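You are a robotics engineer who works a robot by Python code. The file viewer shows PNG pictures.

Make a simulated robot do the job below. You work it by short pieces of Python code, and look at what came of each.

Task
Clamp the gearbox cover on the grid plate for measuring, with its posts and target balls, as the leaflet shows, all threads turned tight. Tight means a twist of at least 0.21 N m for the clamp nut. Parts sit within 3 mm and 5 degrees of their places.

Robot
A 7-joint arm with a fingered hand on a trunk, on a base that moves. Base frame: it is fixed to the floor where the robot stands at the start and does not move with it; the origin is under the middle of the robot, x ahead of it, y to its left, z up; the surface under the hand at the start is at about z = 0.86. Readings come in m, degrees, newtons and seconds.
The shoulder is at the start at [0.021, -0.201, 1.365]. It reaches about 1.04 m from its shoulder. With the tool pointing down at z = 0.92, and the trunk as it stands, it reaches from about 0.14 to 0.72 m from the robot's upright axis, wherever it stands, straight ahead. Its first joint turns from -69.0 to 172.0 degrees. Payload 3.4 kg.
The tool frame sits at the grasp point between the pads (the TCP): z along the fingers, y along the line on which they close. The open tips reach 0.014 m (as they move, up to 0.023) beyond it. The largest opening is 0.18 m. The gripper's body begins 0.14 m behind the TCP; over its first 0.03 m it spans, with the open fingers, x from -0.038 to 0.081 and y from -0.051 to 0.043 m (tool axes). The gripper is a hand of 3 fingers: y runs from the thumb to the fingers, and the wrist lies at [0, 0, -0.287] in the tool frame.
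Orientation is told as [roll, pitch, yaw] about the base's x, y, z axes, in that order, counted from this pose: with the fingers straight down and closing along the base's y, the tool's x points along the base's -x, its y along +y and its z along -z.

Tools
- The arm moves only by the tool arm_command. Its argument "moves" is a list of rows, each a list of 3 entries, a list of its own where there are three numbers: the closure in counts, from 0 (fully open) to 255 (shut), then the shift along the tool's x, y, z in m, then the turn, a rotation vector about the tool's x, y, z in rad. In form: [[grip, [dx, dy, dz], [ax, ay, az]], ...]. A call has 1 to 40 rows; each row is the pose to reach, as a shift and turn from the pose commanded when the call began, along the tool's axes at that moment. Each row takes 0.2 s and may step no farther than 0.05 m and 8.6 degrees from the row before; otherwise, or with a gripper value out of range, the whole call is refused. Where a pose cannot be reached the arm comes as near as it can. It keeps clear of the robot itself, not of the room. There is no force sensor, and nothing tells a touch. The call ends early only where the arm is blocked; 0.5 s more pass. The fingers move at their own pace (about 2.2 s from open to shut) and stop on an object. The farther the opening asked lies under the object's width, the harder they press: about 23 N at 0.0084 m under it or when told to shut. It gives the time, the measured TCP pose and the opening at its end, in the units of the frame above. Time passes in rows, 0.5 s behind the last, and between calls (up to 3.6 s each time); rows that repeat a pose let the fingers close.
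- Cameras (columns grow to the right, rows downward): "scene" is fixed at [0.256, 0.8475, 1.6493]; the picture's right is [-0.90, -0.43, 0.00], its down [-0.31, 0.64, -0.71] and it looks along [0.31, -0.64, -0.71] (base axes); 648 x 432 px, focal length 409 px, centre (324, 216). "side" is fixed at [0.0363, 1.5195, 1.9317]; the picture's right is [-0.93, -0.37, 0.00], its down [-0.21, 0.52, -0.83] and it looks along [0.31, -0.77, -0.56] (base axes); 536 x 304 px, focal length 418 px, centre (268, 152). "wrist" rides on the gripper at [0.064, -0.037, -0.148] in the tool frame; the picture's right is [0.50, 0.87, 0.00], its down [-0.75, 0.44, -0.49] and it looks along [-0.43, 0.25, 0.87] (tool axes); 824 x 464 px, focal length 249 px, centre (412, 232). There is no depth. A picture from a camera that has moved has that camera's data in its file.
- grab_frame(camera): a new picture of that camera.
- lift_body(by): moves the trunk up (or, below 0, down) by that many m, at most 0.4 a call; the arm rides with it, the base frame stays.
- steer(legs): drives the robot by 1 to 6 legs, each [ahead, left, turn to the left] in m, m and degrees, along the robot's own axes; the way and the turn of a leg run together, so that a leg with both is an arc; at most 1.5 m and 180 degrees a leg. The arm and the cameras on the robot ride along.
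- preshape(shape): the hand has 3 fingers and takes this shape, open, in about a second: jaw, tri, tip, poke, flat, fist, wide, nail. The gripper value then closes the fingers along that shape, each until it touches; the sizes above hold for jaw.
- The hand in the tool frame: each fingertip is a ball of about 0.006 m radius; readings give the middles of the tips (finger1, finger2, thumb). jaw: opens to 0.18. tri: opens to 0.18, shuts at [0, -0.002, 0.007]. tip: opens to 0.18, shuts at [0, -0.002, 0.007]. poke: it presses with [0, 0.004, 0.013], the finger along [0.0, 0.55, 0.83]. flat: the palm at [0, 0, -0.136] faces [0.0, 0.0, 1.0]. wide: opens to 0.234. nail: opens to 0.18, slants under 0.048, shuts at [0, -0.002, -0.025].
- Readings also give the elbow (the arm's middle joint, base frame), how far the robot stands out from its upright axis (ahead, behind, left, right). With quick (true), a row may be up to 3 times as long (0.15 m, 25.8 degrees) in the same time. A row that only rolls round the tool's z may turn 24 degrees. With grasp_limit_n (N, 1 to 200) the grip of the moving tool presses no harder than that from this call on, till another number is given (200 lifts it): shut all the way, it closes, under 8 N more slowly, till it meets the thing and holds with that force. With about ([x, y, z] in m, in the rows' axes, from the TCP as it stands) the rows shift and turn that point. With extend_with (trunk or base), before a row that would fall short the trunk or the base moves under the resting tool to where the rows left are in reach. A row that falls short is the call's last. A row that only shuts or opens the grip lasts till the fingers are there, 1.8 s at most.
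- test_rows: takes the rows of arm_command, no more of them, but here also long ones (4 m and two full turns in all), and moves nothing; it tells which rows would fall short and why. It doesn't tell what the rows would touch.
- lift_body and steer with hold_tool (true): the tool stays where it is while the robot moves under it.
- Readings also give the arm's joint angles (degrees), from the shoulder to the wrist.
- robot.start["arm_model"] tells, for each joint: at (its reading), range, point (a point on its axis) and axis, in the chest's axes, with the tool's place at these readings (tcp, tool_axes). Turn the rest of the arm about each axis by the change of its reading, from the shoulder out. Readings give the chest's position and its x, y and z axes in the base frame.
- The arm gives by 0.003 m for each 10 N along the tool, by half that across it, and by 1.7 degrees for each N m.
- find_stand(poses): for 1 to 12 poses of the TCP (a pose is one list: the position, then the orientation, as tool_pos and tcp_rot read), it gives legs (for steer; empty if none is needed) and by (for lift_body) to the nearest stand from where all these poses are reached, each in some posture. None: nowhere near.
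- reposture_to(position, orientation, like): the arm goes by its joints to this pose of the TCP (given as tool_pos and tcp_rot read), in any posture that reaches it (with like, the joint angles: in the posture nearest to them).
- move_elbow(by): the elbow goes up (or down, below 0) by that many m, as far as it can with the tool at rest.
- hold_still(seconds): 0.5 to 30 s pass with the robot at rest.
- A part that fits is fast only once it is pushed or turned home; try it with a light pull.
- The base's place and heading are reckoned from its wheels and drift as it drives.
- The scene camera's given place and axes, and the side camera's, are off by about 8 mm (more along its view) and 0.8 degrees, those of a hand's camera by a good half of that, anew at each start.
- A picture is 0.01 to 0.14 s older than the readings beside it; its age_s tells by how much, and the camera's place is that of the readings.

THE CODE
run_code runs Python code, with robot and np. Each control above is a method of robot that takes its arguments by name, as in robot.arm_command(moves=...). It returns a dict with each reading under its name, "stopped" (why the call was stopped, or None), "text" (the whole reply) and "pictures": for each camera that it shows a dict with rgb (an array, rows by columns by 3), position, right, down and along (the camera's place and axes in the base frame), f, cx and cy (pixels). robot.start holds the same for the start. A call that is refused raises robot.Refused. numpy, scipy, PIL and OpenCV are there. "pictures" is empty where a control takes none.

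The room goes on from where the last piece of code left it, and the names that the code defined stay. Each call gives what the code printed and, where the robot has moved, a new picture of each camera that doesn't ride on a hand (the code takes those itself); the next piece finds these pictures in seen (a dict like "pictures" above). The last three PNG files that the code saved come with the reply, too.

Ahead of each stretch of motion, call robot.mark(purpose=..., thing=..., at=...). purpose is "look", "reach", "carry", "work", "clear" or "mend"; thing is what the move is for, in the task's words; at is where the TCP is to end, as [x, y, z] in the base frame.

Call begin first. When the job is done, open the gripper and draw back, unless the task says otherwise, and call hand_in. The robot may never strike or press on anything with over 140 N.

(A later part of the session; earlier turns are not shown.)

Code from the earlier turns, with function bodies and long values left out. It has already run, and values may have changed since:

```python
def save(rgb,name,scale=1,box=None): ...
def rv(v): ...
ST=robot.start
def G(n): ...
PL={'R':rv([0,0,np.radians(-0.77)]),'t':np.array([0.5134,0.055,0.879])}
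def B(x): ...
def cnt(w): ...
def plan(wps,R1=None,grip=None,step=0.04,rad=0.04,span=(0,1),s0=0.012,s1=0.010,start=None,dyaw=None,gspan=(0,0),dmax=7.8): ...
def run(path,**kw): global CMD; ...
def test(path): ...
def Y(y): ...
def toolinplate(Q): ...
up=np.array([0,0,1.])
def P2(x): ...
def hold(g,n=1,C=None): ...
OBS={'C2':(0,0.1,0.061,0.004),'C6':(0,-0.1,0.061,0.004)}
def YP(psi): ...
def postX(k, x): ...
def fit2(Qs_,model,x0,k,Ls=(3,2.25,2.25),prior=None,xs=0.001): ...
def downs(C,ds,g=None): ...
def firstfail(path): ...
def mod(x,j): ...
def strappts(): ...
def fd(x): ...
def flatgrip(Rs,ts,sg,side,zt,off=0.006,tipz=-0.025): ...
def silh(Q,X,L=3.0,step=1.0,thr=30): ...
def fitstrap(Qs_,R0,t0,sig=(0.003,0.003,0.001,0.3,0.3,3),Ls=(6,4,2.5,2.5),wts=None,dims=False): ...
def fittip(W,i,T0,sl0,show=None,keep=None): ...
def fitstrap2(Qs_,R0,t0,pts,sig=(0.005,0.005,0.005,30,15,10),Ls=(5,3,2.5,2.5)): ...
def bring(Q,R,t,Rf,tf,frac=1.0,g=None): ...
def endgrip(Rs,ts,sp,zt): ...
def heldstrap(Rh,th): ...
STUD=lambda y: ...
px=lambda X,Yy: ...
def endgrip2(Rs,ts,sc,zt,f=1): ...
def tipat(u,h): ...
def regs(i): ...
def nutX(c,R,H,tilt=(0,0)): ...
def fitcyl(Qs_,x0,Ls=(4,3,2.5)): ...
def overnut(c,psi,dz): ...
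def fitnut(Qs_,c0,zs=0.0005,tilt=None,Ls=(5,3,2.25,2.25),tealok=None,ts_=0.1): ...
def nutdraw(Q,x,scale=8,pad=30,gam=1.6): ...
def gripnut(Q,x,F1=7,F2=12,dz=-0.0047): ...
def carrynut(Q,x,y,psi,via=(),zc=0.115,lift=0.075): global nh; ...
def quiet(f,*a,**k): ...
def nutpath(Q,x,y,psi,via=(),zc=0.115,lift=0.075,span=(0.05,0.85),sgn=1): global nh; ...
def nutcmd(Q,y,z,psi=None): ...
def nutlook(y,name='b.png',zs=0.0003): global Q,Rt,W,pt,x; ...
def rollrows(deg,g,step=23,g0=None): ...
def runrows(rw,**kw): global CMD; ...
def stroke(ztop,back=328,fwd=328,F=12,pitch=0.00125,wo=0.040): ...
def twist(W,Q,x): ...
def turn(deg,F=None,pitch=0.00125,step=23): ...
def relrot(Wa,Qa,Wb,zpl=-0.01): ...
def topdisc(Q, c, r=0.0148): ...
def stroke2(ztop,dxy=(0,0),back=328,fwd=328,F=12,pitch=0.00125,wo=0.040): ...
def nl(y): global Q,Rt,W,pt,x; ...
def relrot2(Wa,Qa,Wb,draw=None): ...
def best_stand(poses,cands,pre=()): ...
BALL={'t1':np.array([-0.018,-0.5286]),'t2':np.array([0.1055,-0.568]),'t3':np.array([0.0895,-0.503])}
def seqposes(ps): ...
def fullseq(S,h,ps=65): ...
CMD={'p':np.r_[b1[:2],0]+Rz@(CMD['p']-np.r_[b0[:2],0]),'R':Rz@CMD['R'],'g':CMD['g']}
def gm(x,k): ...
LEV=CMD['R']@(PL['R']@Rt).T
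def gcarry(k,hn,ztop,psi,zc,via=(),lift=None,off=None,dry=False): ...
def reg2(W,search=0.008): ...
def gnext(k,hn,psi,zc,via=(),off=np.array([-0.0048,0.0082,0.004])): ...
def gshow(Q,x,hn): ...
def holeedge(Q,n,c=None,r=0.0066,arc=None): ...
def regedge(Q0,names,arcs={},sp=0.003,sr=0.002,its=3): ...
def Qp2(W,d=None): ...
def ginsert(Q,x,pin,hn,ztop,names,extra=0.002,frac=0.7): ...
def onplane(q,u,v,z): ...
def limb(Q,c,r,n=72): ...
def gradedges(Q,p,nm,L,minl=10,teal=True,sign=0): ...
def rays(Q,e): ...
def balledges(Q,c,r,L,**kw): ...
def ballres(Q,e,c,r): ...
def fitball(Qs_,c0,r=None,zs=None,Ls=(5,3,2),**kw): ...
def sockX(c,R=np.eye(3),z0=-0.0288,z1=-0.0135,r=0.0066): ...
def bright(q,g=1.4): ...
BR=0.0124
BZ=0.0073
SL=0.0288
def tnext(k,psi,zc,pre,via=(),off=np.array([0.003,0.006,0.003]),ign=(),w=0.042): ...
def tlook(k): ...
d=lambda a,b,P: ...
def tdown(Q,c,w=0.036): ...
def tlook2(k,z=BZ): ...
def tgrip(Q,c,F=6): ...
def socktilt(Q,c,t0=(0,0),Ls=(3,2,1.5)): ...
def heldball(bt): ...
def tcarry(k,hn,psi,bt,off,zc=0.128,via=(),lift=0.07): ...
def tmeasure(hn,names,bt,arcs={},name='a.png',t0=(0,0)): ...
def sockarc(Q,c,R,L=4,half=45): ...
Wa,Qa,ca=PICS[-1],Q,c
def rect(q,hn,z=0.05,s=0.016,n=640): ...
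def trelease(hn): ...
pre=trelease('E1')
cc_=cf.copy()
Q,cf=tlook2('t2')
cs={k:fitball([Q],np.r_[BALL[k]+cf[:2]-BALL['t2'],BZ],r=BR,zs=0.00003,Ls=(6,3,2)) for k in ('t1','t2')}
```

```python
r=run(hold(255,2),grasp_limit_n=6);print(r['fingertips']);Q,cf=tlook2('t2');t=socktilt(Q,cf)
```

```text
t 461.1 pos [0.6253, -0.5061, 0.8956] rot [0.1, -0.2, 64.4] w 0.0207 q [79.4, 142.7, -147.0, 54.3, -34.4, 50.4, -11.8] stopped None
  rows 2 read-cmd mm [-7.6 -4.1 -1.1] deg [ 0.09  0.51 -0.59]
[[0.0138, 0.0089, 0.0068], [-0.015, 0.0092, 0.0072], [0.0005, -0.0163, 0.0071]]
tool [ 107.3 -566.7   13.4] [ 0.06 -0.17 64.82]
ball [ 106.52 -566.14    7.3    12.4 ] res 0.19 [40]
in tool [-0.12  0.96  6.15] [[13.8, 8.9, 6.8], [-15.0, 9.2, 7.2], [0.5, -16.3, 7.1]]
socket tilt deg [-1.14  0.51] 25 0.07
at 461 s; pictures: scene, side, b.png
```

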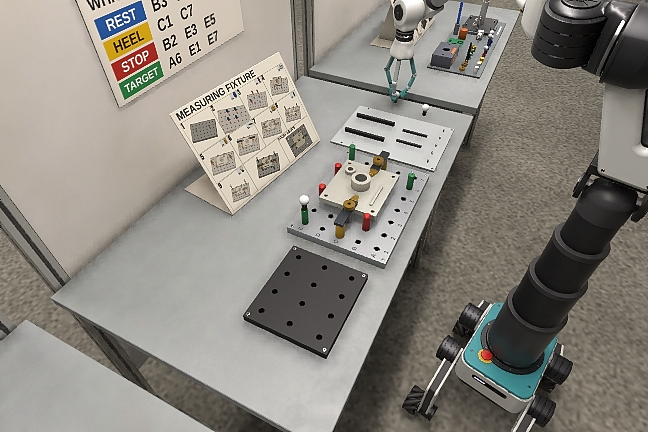

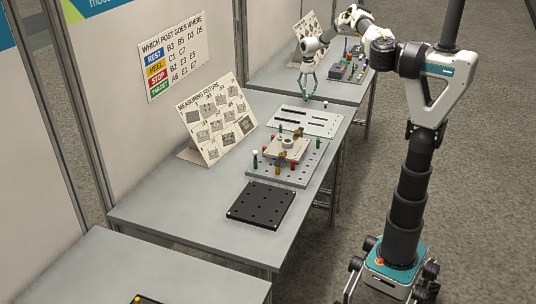

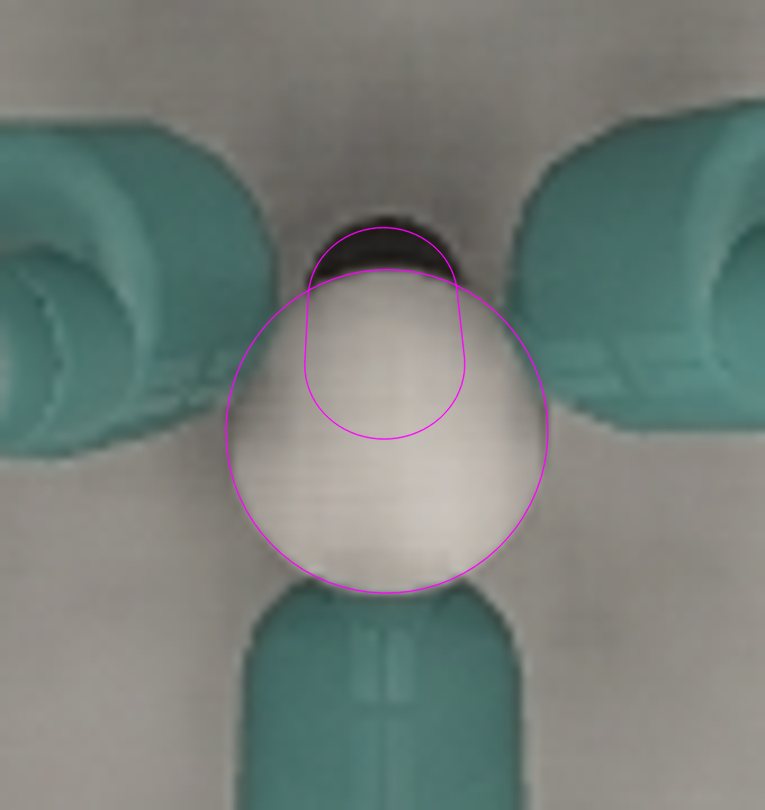

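```python
bt=np.array([0.0,0.0007,0.0061])
tcarry('t2','E7',65,bt,np.array([0.003,0.008,0.003]),zc=0.122,via=[(0.108,-0.36,0.11)],lift=0.065)
Q,c,t,b=tmeasure('E7',['D6','A7','A6','B7'],bt,t0=t)
def pintop(Q,hn):
    xp,e,n=fit2([Q],lambda x:postX('g',np.r_[G(hn),x]),[0,0],'g',Ls=(2.5,2.25),xs=0.02);P=G(hn)+rv([xp[0],xp[1],0])@up*0.06;print('post tilt',np.degrees(xp),e,n,'pin top',P*1000);return P
P=pintop(Q,'E7')
```

```text
clearance mm {'E5': 61, 'small': 71, 's6b': 76, 'C7': 77}
15 every row is in reach
t 465.2 pos [0.6216, -0.0904, 0.9842] rot [0.1, -0.2, 64.4] w 0.0208 q [22.7, 133.6, -99.0, 110.4, -38.7, 25.8, 42.0] stopped None
  rows 15 read-cmd mm [-3.7 -4.5 -2.1] deg [-0.07  0.53 -0.59]
[[0.0138, 0.009, 0.0082], [-0.0157, 0.0082, 0.0068], [-0.0007, -0.0173, 0.0062]]
{'D6': 48, 'A7': 48, 'A6': 3, 'B7': 48} res mm 0.25 x [-0.45  0.48 -2.4   0.1  -0.1   0.17  0.73] tool [ 100.44 -150.83  102.01] [ 0.06 -0.11 64.61]
ball [  99.91 -150.44   95.91   12.4 ] res 0.12 [41]
socket tilt deg [0.47 0.02] 25 0.06
in tool [-0.11  0.65  6.1 ] socket bottom [  99.9  -150.2    67.12]
post tilt [-0.1198  0.0938] 0.104 [94] pin top [ 100.0982 -149.8745   59.9998]
at 465 s; pictures: scene, side, a.png, b.png
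```

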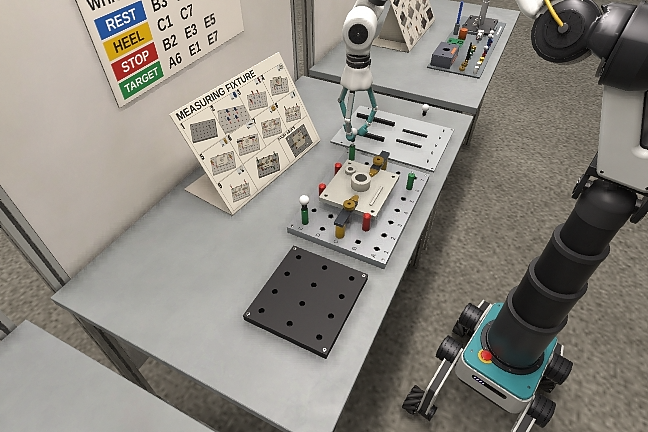

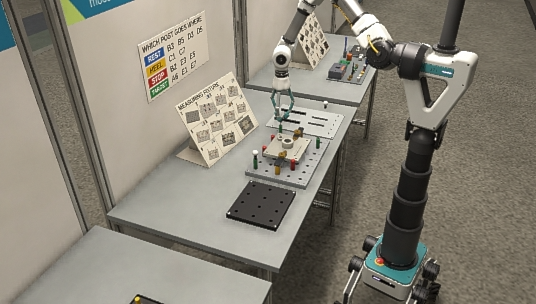

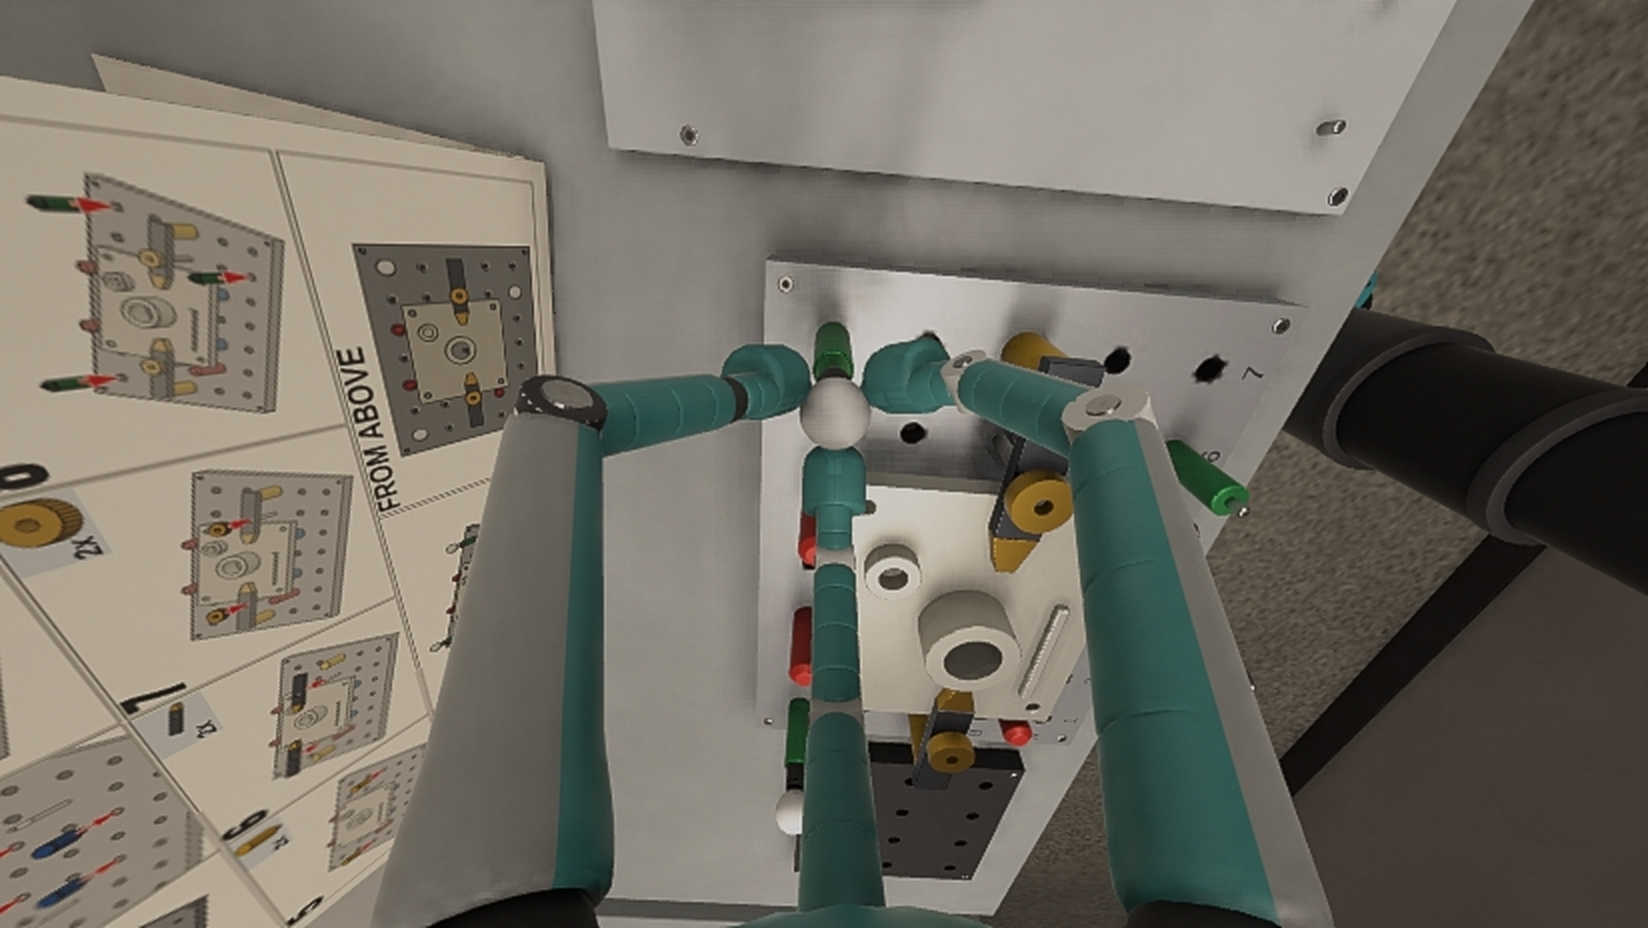

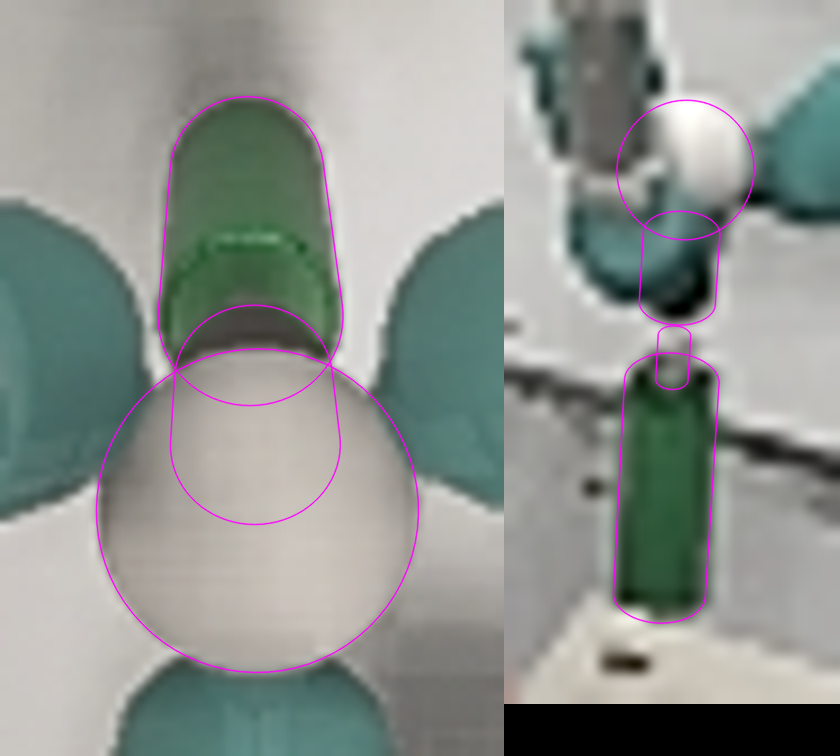

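```python
def tinsert(b,P,hn,names,bias=np.array([0,-0.0005,0])):
    global Qa
    bs=b+bias;A={'p':CMD['p']+PL['R']@(np.array([P[0],P[1],0.0628])-bs),'R':CMD['R'],'g':255}
    p=[A]+downs(A,[0.0015,0.003,0.005,0.008,0.011,0.0135,0.0155]);assert test(p).startswith('every')
    r=run(p);print(r['fingertips']);out=tmeasure(hn,names,bt,name=None);Qa=out[0];print('cmd',P2(CMD['p'])*1000);save(rect(Qa,hn),'a.png');return out
QE7h=Q
Q,c,t,b=tinsert(b,P,'E7',['D6','A7','B7'])
```

```text
t 467.4 pos [0.6214, -0.0886, 0.9653] rot [0.1, -0.2, 64.4] w 0.0217 q [22.6, 130.8, -99.9, 109.3, -38.8, 23.9, 42.2] stopped None
  rows 8 read-cmd mm [-4.1 -3.5 -1.2] deg [-0.07  0.53 -0.59]
[[0.0132, 0.0077, 0.0072], [-0.0157, 0.0082, 0.0068], [-0.0006, -0.0155, 0.007]]
{'D6': 48, 'A7': 48, 'B7': 48} res mm 0.31 x [-0.65  0.63 -1.83  0.16 -0.25 -0.17  0.44] tool [ 101.   -149.8    82.82] [ 0.04 -0.02 64.64]
ball [ 100.19 -148.47   76.72   12.4 ] res 0.24 [36]
socket tilt deg [ 0.09 -0.27] 22 0.12
in tool [-0.85  1.29  6.1 ] socket bottom [ 100.33 -148.43   47.92]
cmd [ 103.8368 -141.466    84.084 ]
at 467 s; pictures: scene, side, b.png, a.png
```

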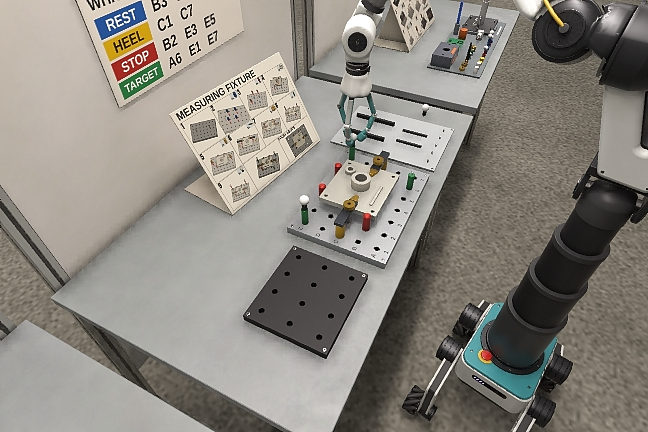

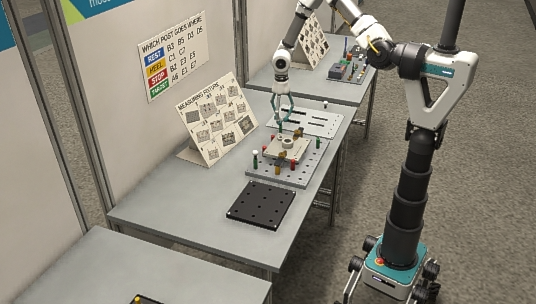

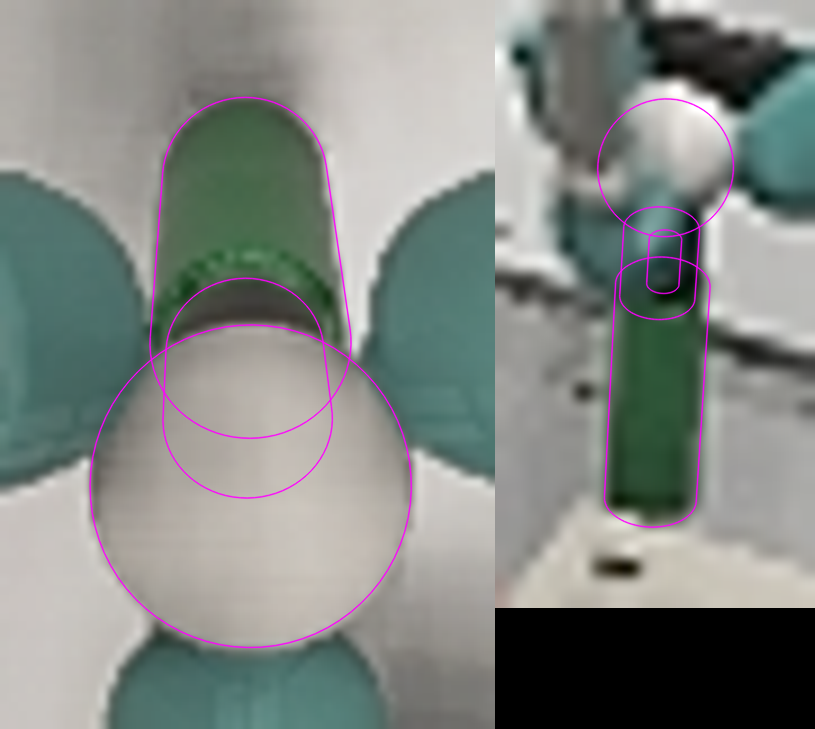

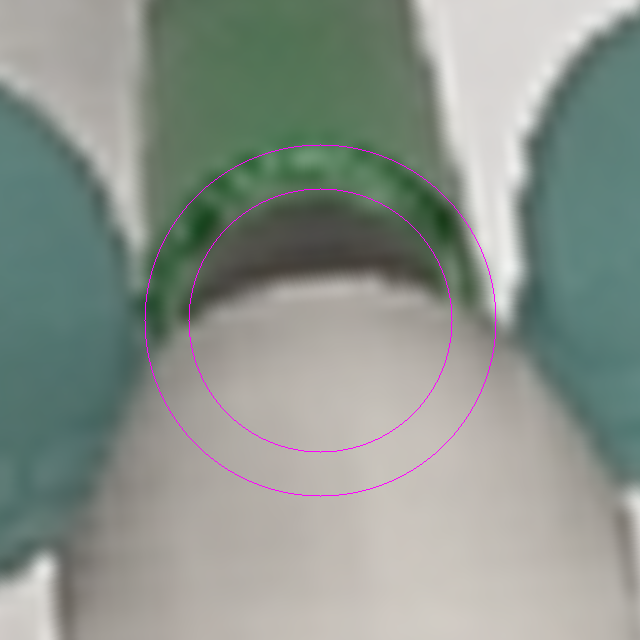

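```python
robot.mark(purpose='work',thing='target ball',at=[float(a) for a in CMD['p']-0.003*up])
p=hold(255,1)+downs(CMD,[0.0013,0.0026]);r=run(p,grasp_limit_n=11);print(r['fingertips'])
Q,c,t,b=tmeasure('E7',['D6','A7','B7'],bt,name=None);print(P2(CMD['p'])*1000)
save(np.hstack([rect(Qa,'E7'),rect(Q,'E7')]),'a.png')
```

```text
t 468.4 pos [0.6216, -0.0895, 0.9643] rot [0.0, -0.2, 64.4] w 0.0217 q [22.6, 130.7, -100.0, 109.2, -38.8, 23.7, 42.2] stopped None
  rows 3 read-cmd mm [-3.9 -4.4  0.4] deg [-0.11  0.44 -0.59]
[[0.0125, 0.008, 0.0072], [-0.0161, 0.008, 0.0062], [0.0003, -0.015, 0.0059]]
{'D6': 48, 'A7': 48, 'B7': 48} res mm 0.31 x [-0.6   0.82 -1.7  -0.18  0.13 -0.12  0.55] tool [ 100.68 -149.88   81.63] [ 0.02 -0.09 64.63]
ball [ 100.03 -148.06   75.54   12.4 ] res 0.35 [34]
socket tilt deg [-0.6  -2.92] 24 0.26
in tool [-1.36  1.37  6.1 ] socket bottom [ 101.5  -148.36   46.78]
[ 103.8368 -141.466    81.484 ]
at 468 s; pictures: scene, side, b.png, a.png
```

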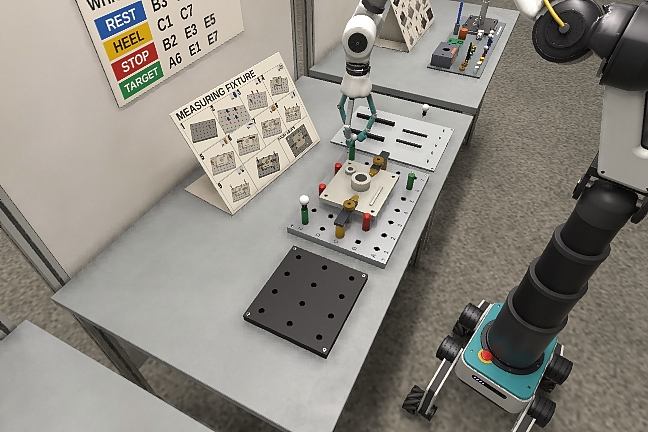

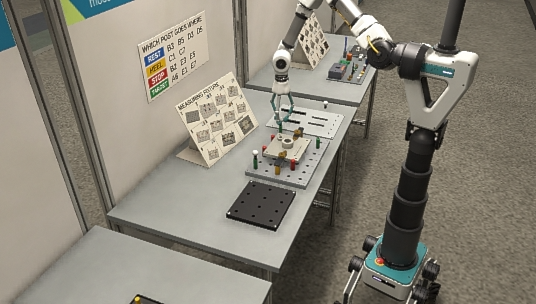

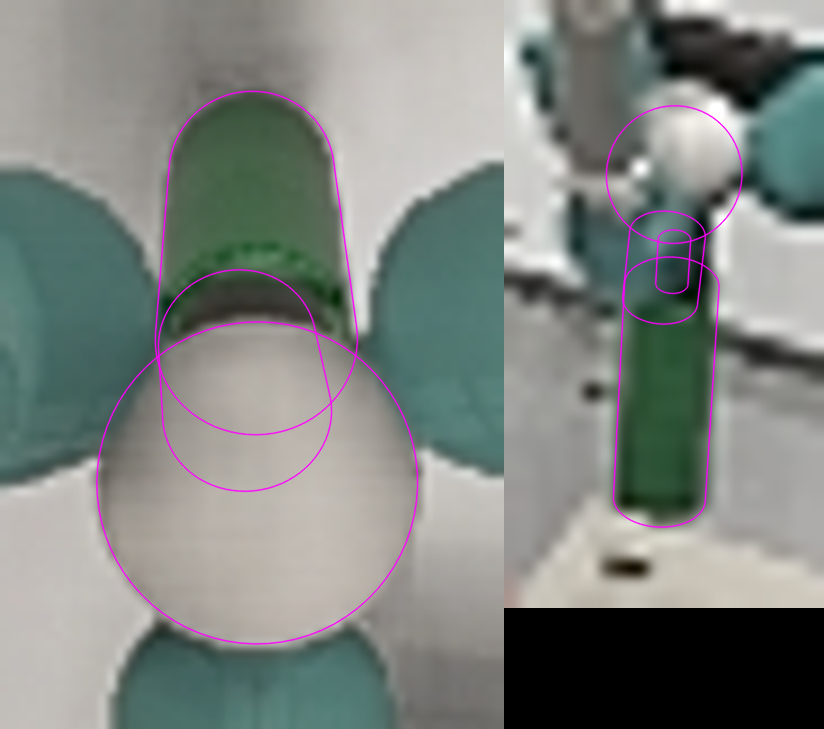

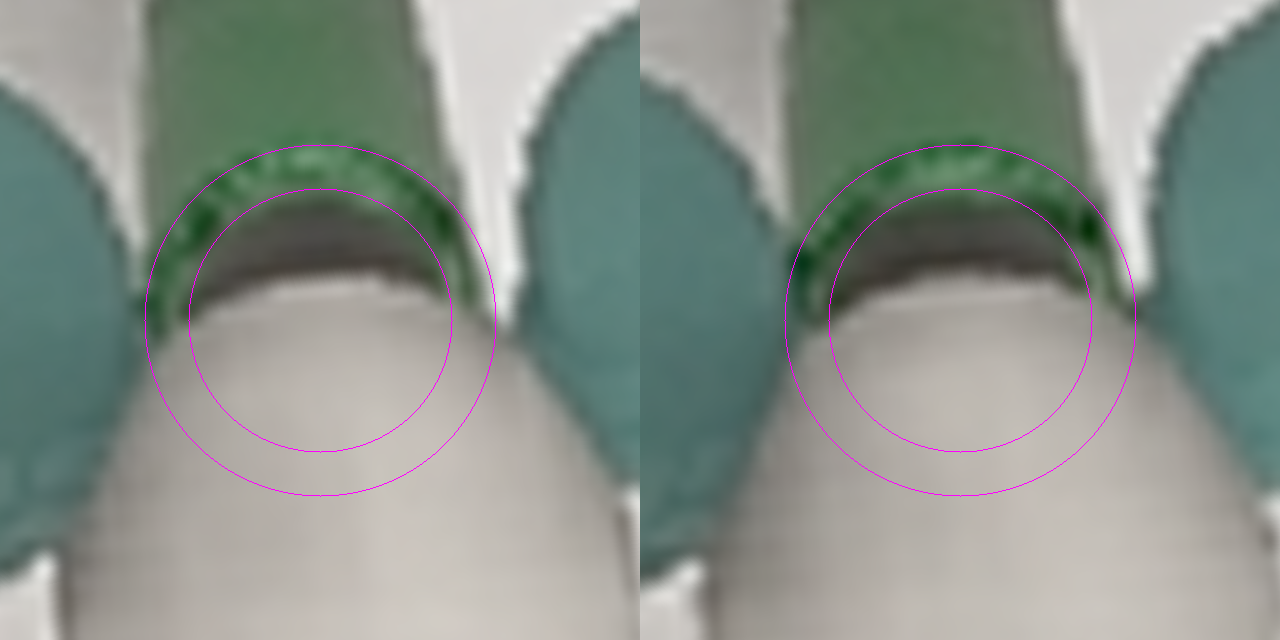

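```python
pre=trelease('E7')
Q,cf,cz=tnext('t1',65,0.135,pre,off=np.array([0.006,0.008,0.004]),ign=['E7'])
```

```text
clearance mm {'t1': 6, 'E5': 39, 'small': 52, 'C7': 59}
14 every row is in reach [[104.0, -141.0, 96.0], [103.0, -145.0, 120.0], [92.0, -181.0, 130.0], [80.0, -221.0, 124.0]]
t 469.4 pos [0.6215, -0.0896, 0.9635] rot [0.1, -0.2, 64.4] w 0.0401 q [22.5, 130.7, -99.9, 109.3, -38.8, 23.6, 42.3] stopped None
  rows 2 read-cmd mm [-4.  -4.5 -3.4] deg [-0.07  0.53 -0.59]
t 476.2 pos [0.4997, -0.4659, 0.9256] rot [0.1, -0.2, 64.4] w 0.0402 q [-30.4, 91.6, -125.6, 104.4, 95.3, 66.7, -91.8] stopped None
  rows 14 read-cmd mm [-7.9 -3.4  0.4] deg [-0.07  0.53 -0.59]
tool [ -17.9 -527.6   43.2] [ 0.06 -0.16 64.86]
ball [ -15.22 -527.99    7.3    12.4 ] res 0.29 [70]
ball [ -15.3  -526.47    3.35   12.4 ] res 0.16 [70]
at 476 s; pictures: scene, side, a.png, b.png
```

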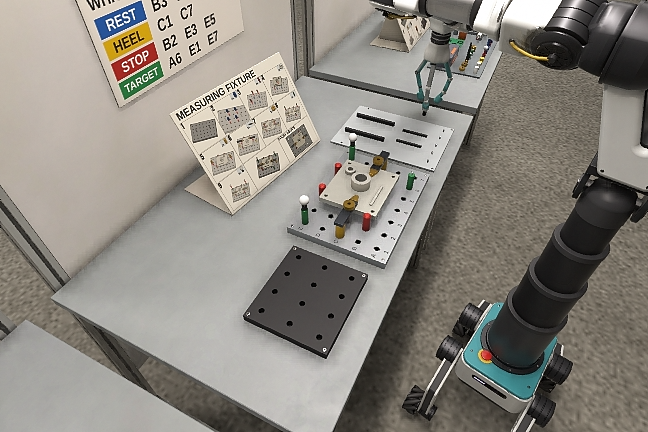

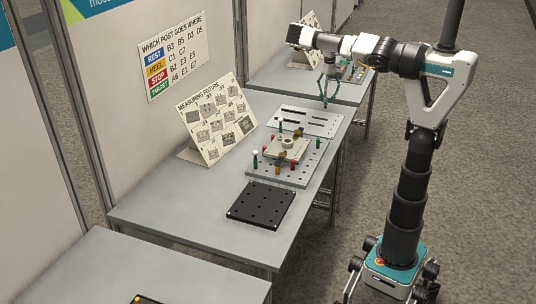

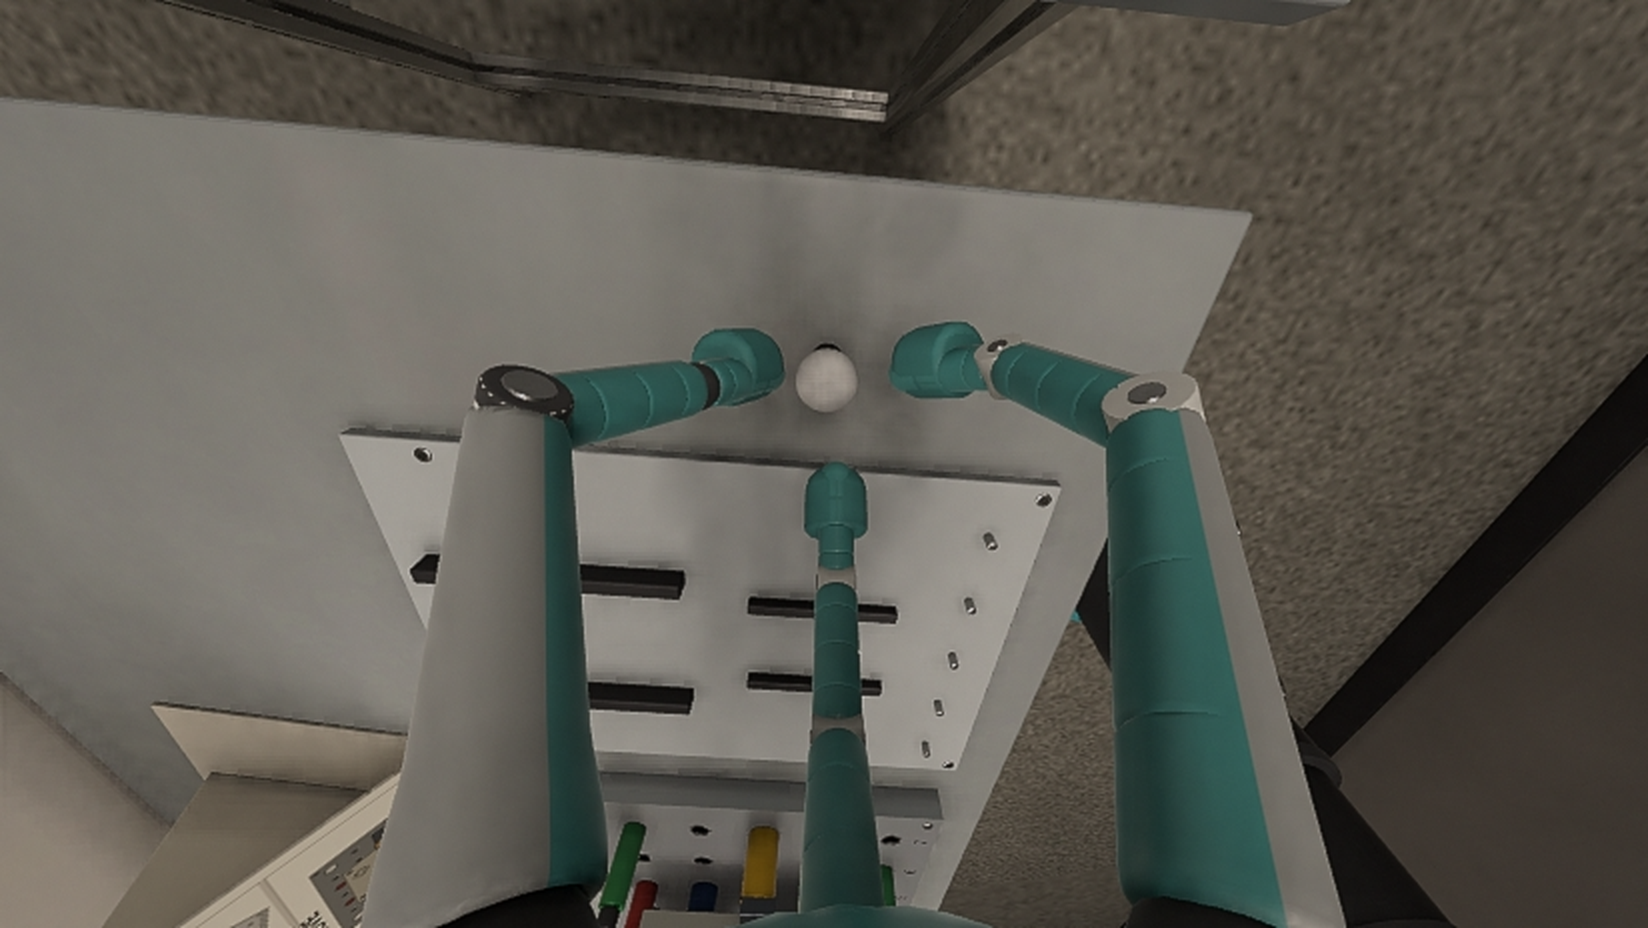

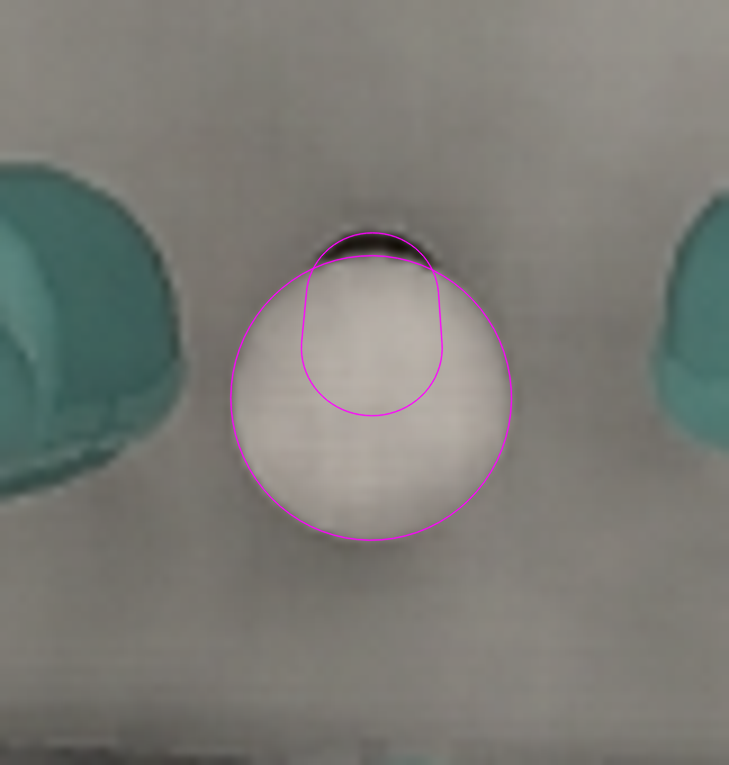

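```python
print(ST['elbow'])
cc_=cf.copy();cc_[2]-=0.0006
tdown(Q,cc_);Q,cf=tlook2('t1');socktilt(Q,cf);print(ST['elbow'])
```

```text
[0.5546, -0.1289, 1.3576]
t 477.4 pos [0.5031, -0.4666, 0.8948] rot [0.1, -0.2, 64.4] w 0.0362 q [-29.1, 89.6, -123.9, 102.0, 96.8, 64.1, -91.2] stopped None
  rows 4 read-cmd mm [-7.6 -3.9 -0.9] deg [ 0.1   0.51 -0.59]
tool [ -14.6 -527.7   12.5] [ 0.08 -0.17 64.79]
ball [ -15.54 -529.15    7.29   12.39] res 0.36 [68]
in tool [1.7  0.26 5.25] [[19.6, 11.5, 6.9], [-20.6, 12.3, 7.4], [0.6, -24.6, 6.3]]
socket tilt deg [0.54 0.58] 25 0.08
[0.5489, -0.1352, 1.3487]
at 477 s; pictures: scene, side, b.png
```

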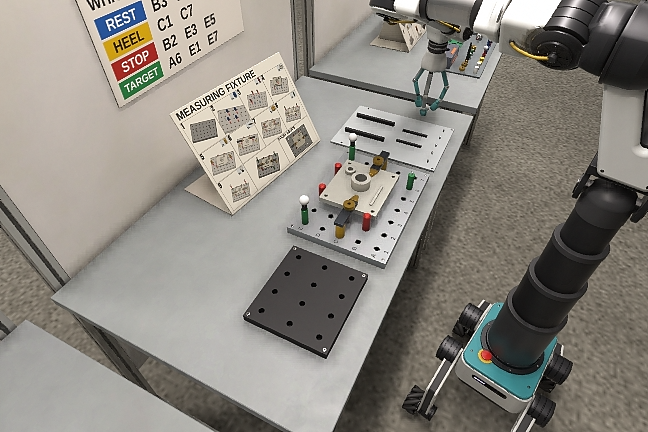

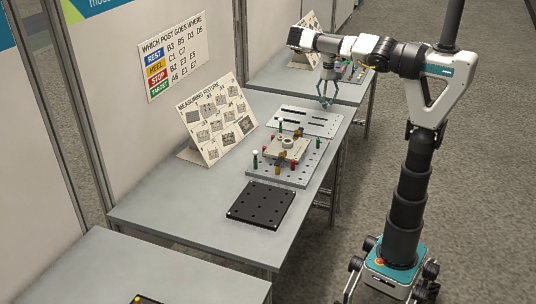

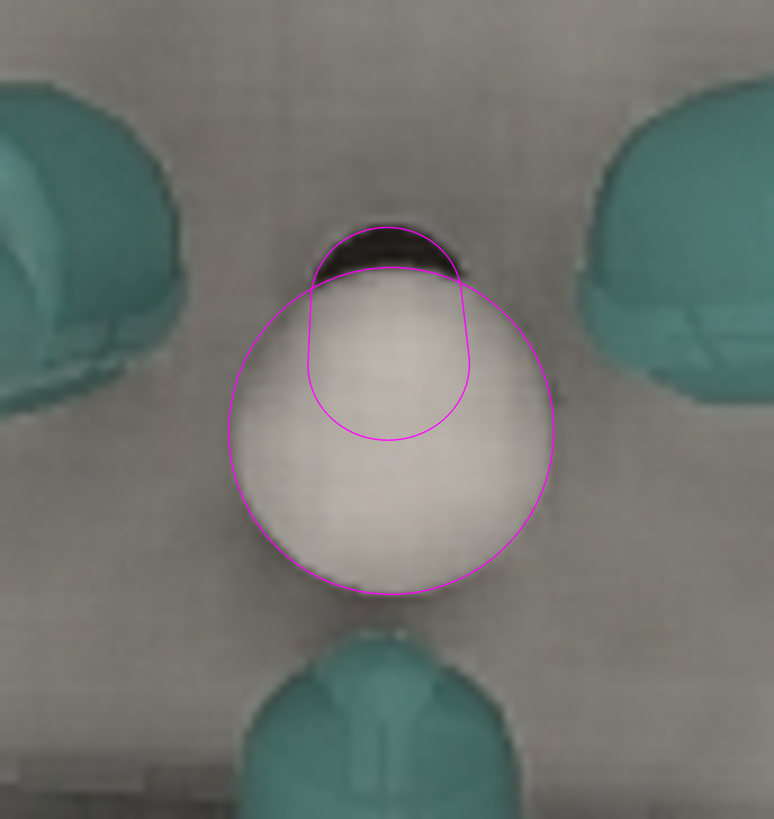

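```python
Rt,pt=toolinplate(Q)
r=tgrip(Q,pt+Rt@np.array([0.0014,0.0004,0.0061]));Q,cf=tlook2('t1');t=socktilt(Q,cf)
```

```text
[-0.5 -1.1  0.6]
t 479.1 pos [0.5041, -0.4676, 0.8955] rot [0.1, -0.2, 64.4] w 0.0228 q [-29.3, 89.3, -124.0, 101.7, 96.8, 64.4, -91.1] stopped None
  rows 4 read-cmd mm [-6.  -3.8 -0.8] deg [ 0.1   0.51 -0.59]
[[0.0158, 0.0073, 0.0065], [-0.0142, 0.0078, 0.0068], [0.0, -0.0158, 0.0061]]
tool [ -13.6 -529.2   13.4] [ 0.01 -0.16 64.84]
ball [ -14.86 -529.19    7.3    12.4 ] res 0.14 [40]
in tool [0.56 1.12 6.1 ] [[15.8, 7.3, 6.5], [-14.2, 7.8, 6.8], [0.0, -15.8, 6.1]]
socket tilt deg [ 1.46 -0.66] 25 0.06
at 479 s; pictures: scene, side, b.png
```

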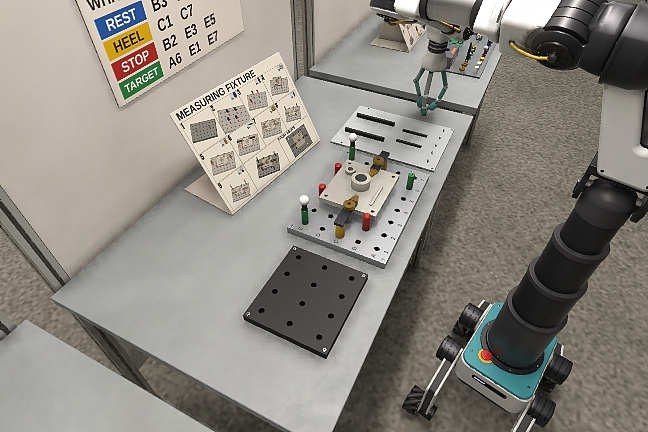

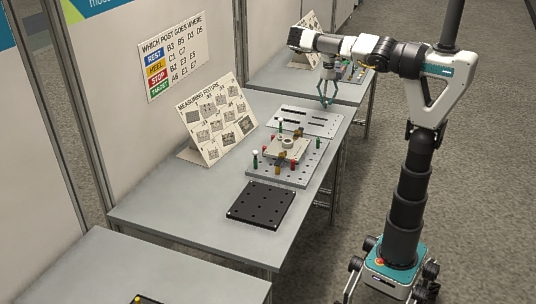

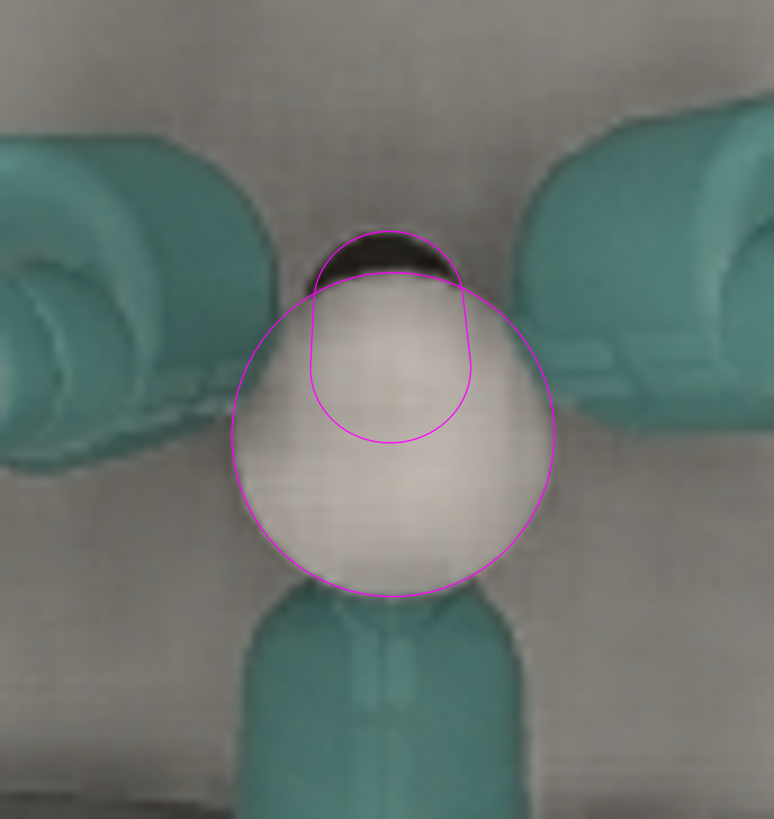

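```python
bt=np.array([0.0005,0.0009,0.0061])
tcarry('t1','A6',65,bt,np.array([0.003,0.006,0.0015]),zc=0.120,via=[(-0.05,-0.35,0.105)],lift=0.065);print(ST['elbow'])
Q,c,t,b=tmeasure('A6',['A7','B7','B6','E6'],bt,t0=t);P=pintop(Q,'A6');QA6h=Q
```

```text
clearance mm {'cov0': 31, 'cov1': 37, 'cov3': 43, 'cov2': 46}
16 would fall short: row 11, 12, 13, 14, 15, 16, 17 (row 11: joint 4, 5 at its end (1 is at the shoulder); short by 0.041 m and 0.0 degrees; another posture of the arm reaches the last pose; with extend_with the robot looks for a place from which the rows are in reach)
Traceback (most recent call last):
  File "code262", line 2, in <module>
    tcarry('t1','A6',65,bt,np.array([0.003,0.006,0.0015]),zc=0.120,via=[(-0.05,-0.35,0.105)],lift=0.065);print(ST['elbow'])
    ~~~~~~^^^^^^^^^^^^^^^^^^^^^^^^^^^^^^^^^^^^^^^^^^^^^^^^^^^^^^^^^^^^^^^^^^^^^^^^^^^^^^^^^^^^^^^^^^^^^^
  File "code247", line 6, in tcarry
    cl=clear(p,0.022,heldball(bt),ign=[hn]);t=test(p+downs(p[-1],[0.02]));print(len(p),t.split('\n')[0]);assert cl>0.012 and t.startswith('every')
                                                                                                                ^^^^^^^^^^^^^^^^^^^^^^^^^^^^^^^^^^
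AssertionError
at 479 s; pictures: scene, side
```

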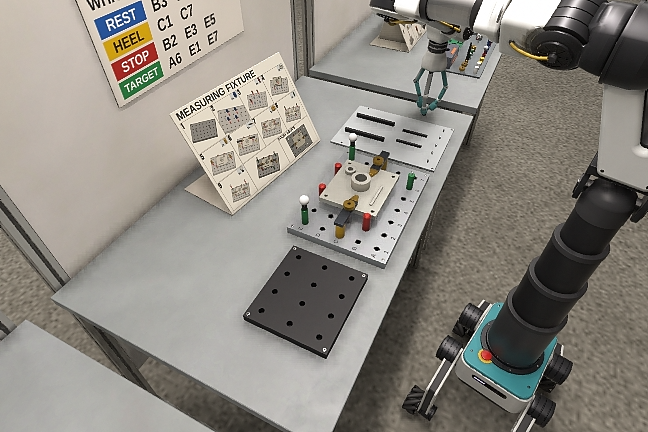

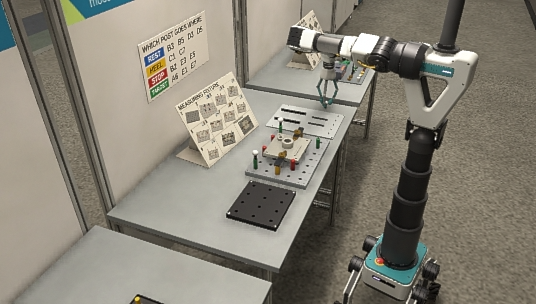

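```python
def tpath(hn,psi,via,zc=0.120,lift=0.065,off=np.array([0.003,0.006,0.0015]),span=(0.1,0.88),step=0.042):
    c=P2(CMD['p']);Rw=Y(psi);e=B(G(hn)+(0.066+SL)*up-Rw@bt+off)
    return plan([B([c[0],c[1],lift])]+[B(v) for v in via]+[e+(zc-0.101)*up,e],LEV@YP(psi),rad=0.04,span=span,step=step,s0=0.006,s1=0.005)
for psi in (65,5,-55,125,185):
    for via in ([(-0.05,-0.35,0.105)],[(0.03,-0.35,0.12),(0.0,-0.2,0.135)],[(-0.13,-0.40,0.105)],[(0.08,-0.4,0.12),(0.05,-0.23,0.14)]):
        p=tpath('A6',psi,via);print(psi,via,len(p),firstfail(p+downs(p[-1],[0.022,-0.04])))
```

```text
65 [(-0.05, -0.35, 0.105)] 16 ([11, 12, 13, 14, 15, 16, 17, 18], 'joint 4, 5 at its end ')
65 [(0.03, -0.35, 0.12), (0.0, -0.2, 0.135)] 17 ([12], 'joint 1, 4 at its end ')
65 [(-0.13, -0.4, 0.105)] 17 ([9, 10, 11, 12, 13, 14, 15, 16, 17, 18, 19], 'joint 1, 4 at its end ')
65 [(0.08, -0.4, 0.12), (0.05, -0.23, 0.14)] 18 (None, '')
5 [(-0.05, -0.35, 0.105)] 16 ([11, 12, 13, 14, 15, 16, 17, 18], 'joint 4, 5 at its end ')
5 [(0.03, -0.35, 0.12), (0.0, -0.2, 0.135)] 17 ([12], 'joint 1, 4 at its end ')
5 [(-0.13, -0.4, 0.105)] 17 ([9, 10, 11, 12, 13, 14, 15, 16, 17, 18, 19], 'joint 1, 4 at its end ')
5 [(0.08, -0.4, 0.12), (0.05, -0.23, 0.14)] 18 ([13], 'joint 1, 2, 4 at its e')
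-55 [(-0.05, -0.35, 0.105)] 22 ([16, 17, 18, 19, 20, 21, 22, 23, 24], 'joint 4, 5 at its end ')
-55 [(0.03, -0.35, 0.12), (0.0, -0.2, 0.135)] 22 ([16, 24], 'joint 1, 4 at its end ')
-55 [(-0.13, -0.4, 0.105)] 22 ([11, 14, 15, 16, 17, 18, 19, 20, 21, 22, 23, 24], 'joint 1, 4 at its end ')
-55 [(0.08, -0.4, 0.12), (0.05, -0.23, 0.14)] 23 ([18, 25], 'joint 4 at its end (1 ')
125 [(-0.05, -0.35, 0.105)] 16 ([10, 11, 12, 13, 14, 15, 16, 17, 18], 'joint 4, 7 at its end ')
125 [(0.03, -0.35, 0.12), (0.0, -0.2, 0.135)] 17 (None, '')
125 [(-0.13, -0.4, 0.105)] 17 ([9, 10, 11, 12, 13, 14, 15, 16, 17, 18, 19], 'joint 1, 4 at its end ')
125 [(0.08, -0.4, 0.12), (0.05, -0.23, 0.14)] 18 (None, '')
185 [(-0.05, -0.35, 0.105)] 22 ([13, 14, 15, 16, 17, 18, 19, 20, 21, 22, 23, 24], 'joint 1, 4, 7 at its e')
185 [(0.03, -0.35, 0.12), (0.0, -0.2, 0.135)] 22 (None, '')
185 [(-0.13, -0.4, 0.105)] 22 ([11, 12, 13, 14, 15, 16, 17, 18, 19, 20, 21, 22, 23, 24], 'joint 4, 7 at its end ')
185 [(0.08, -0.4, 0.12), (0.05, -0.23, 0.14)] 23 (None, '')
at 479 s; pictures: scene, side
```

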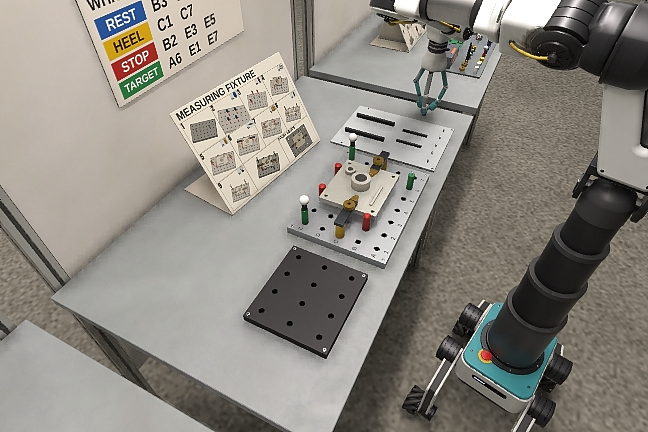

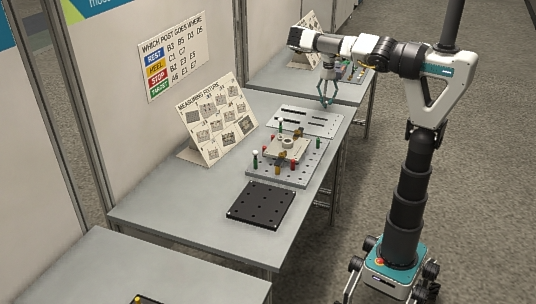

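```python
for psi in (65,85,105,125):
    row=[]
    for a,b_ in ((0.0,-0.02),(0.03,0.0),(0.045,0.015),(0.06,0.03),(0.08,0.05)):
        p=tpath('A6',psi,[(a,-0.38,0.115),(b_,-0.22,0.13)]);f=firstfail(p+downs(p[-1],[0.022,-0.04]));row.append('ok' if f[0] is None else f[0][:3])
    print(psi,row)
```

```text
65 [[10], [11, 13, 14], [12, 13, 14], [12, 13, 14], [13, 14, 15]]
85 [[10], [11, 13, 14], [12, 13, 14], [12, 13, 14], [14, 15, 16]]
105 [[10], [11, 12, 13], [12, 13, 14], [12, 13, 14], [14, 15, 16]]
125 [[10], [11, 12, 13], [12, 13, 14], [12, 13, 14], [13, 14, 15]]
at 479 s; pictures: scene, side
```

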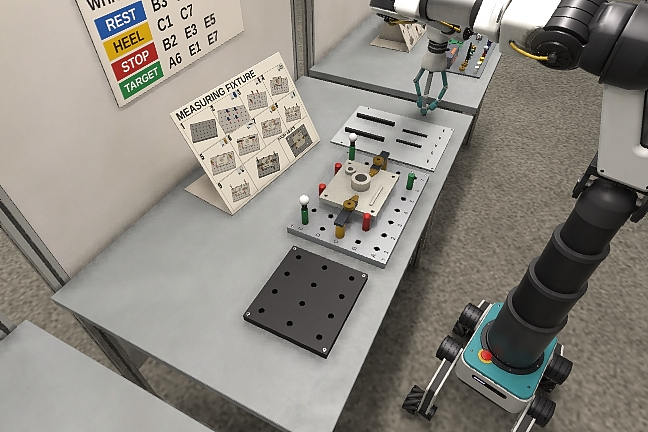

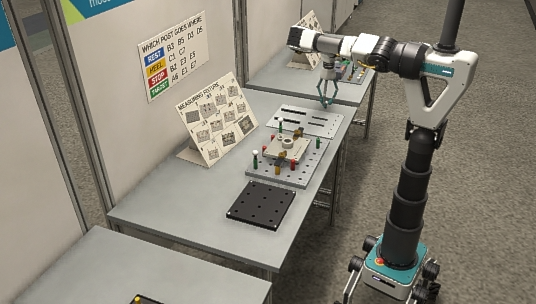

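```python
def variant(dxy,dz,psi=65):
    # as if the body had moved by (dxy,dz) with the hand riding along
    sh=np.array([dxy[0],dxy[1],dz]);C={'p':CMD['p']+sh+(0 if dz>0 else 0.06)*up,'R':CMD['R'],'g':255}
    Rw=Y(psi);e=B(G('A6')+(0.066+SL)*up-Rw@bt+[0.003,0.006,0.0015]);m=0.5*(C['p']+e);m[2]=e[2]+0.012
    p=plan([m,e+0.02*up,e],LEV@YP(psi),rad=0.04,step=0.042,s0=0.008,s1=0.005,start=C);p=[C]+p+downs(p[-1],[0.024,-0.04])
    f=firstfail([{'p':q['p']-sh,'R':q['R'],'g':255} for q in p]);return 'ok' if f[0] is None else (f[0][:2],f[1])
for dxy,dz in (((0,0),0.04),((0,0),0.07),((-0.05,0),0),((-0.08,0),0),((-0.12,0),0),((-0.05,0.1),0),((-0.03,0.2),0),((-0.08,0.1),0),((-0.08,0.2),0),((0,0.25),0)):
    print(dxy,dz,variant(dxy,dz))
print(ST['trunk travel left (down, up)'])
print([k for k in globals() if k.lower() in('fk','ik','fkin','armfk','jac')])
```

```text
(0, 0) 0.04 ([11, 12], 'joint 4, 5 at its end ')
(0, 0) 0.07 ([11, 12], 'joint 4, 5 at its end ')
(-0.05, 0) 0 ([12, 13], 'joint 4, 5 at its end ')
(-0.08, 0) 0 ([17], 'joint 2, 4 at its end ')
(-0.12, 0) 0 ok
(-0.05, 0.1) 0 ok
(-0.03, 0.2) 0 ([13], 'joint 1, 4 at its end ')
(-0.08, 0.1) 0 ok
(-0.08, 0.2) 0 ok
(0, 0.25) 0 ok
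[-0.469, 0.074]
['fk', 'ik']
at 479 s; pictures: scene, side
```

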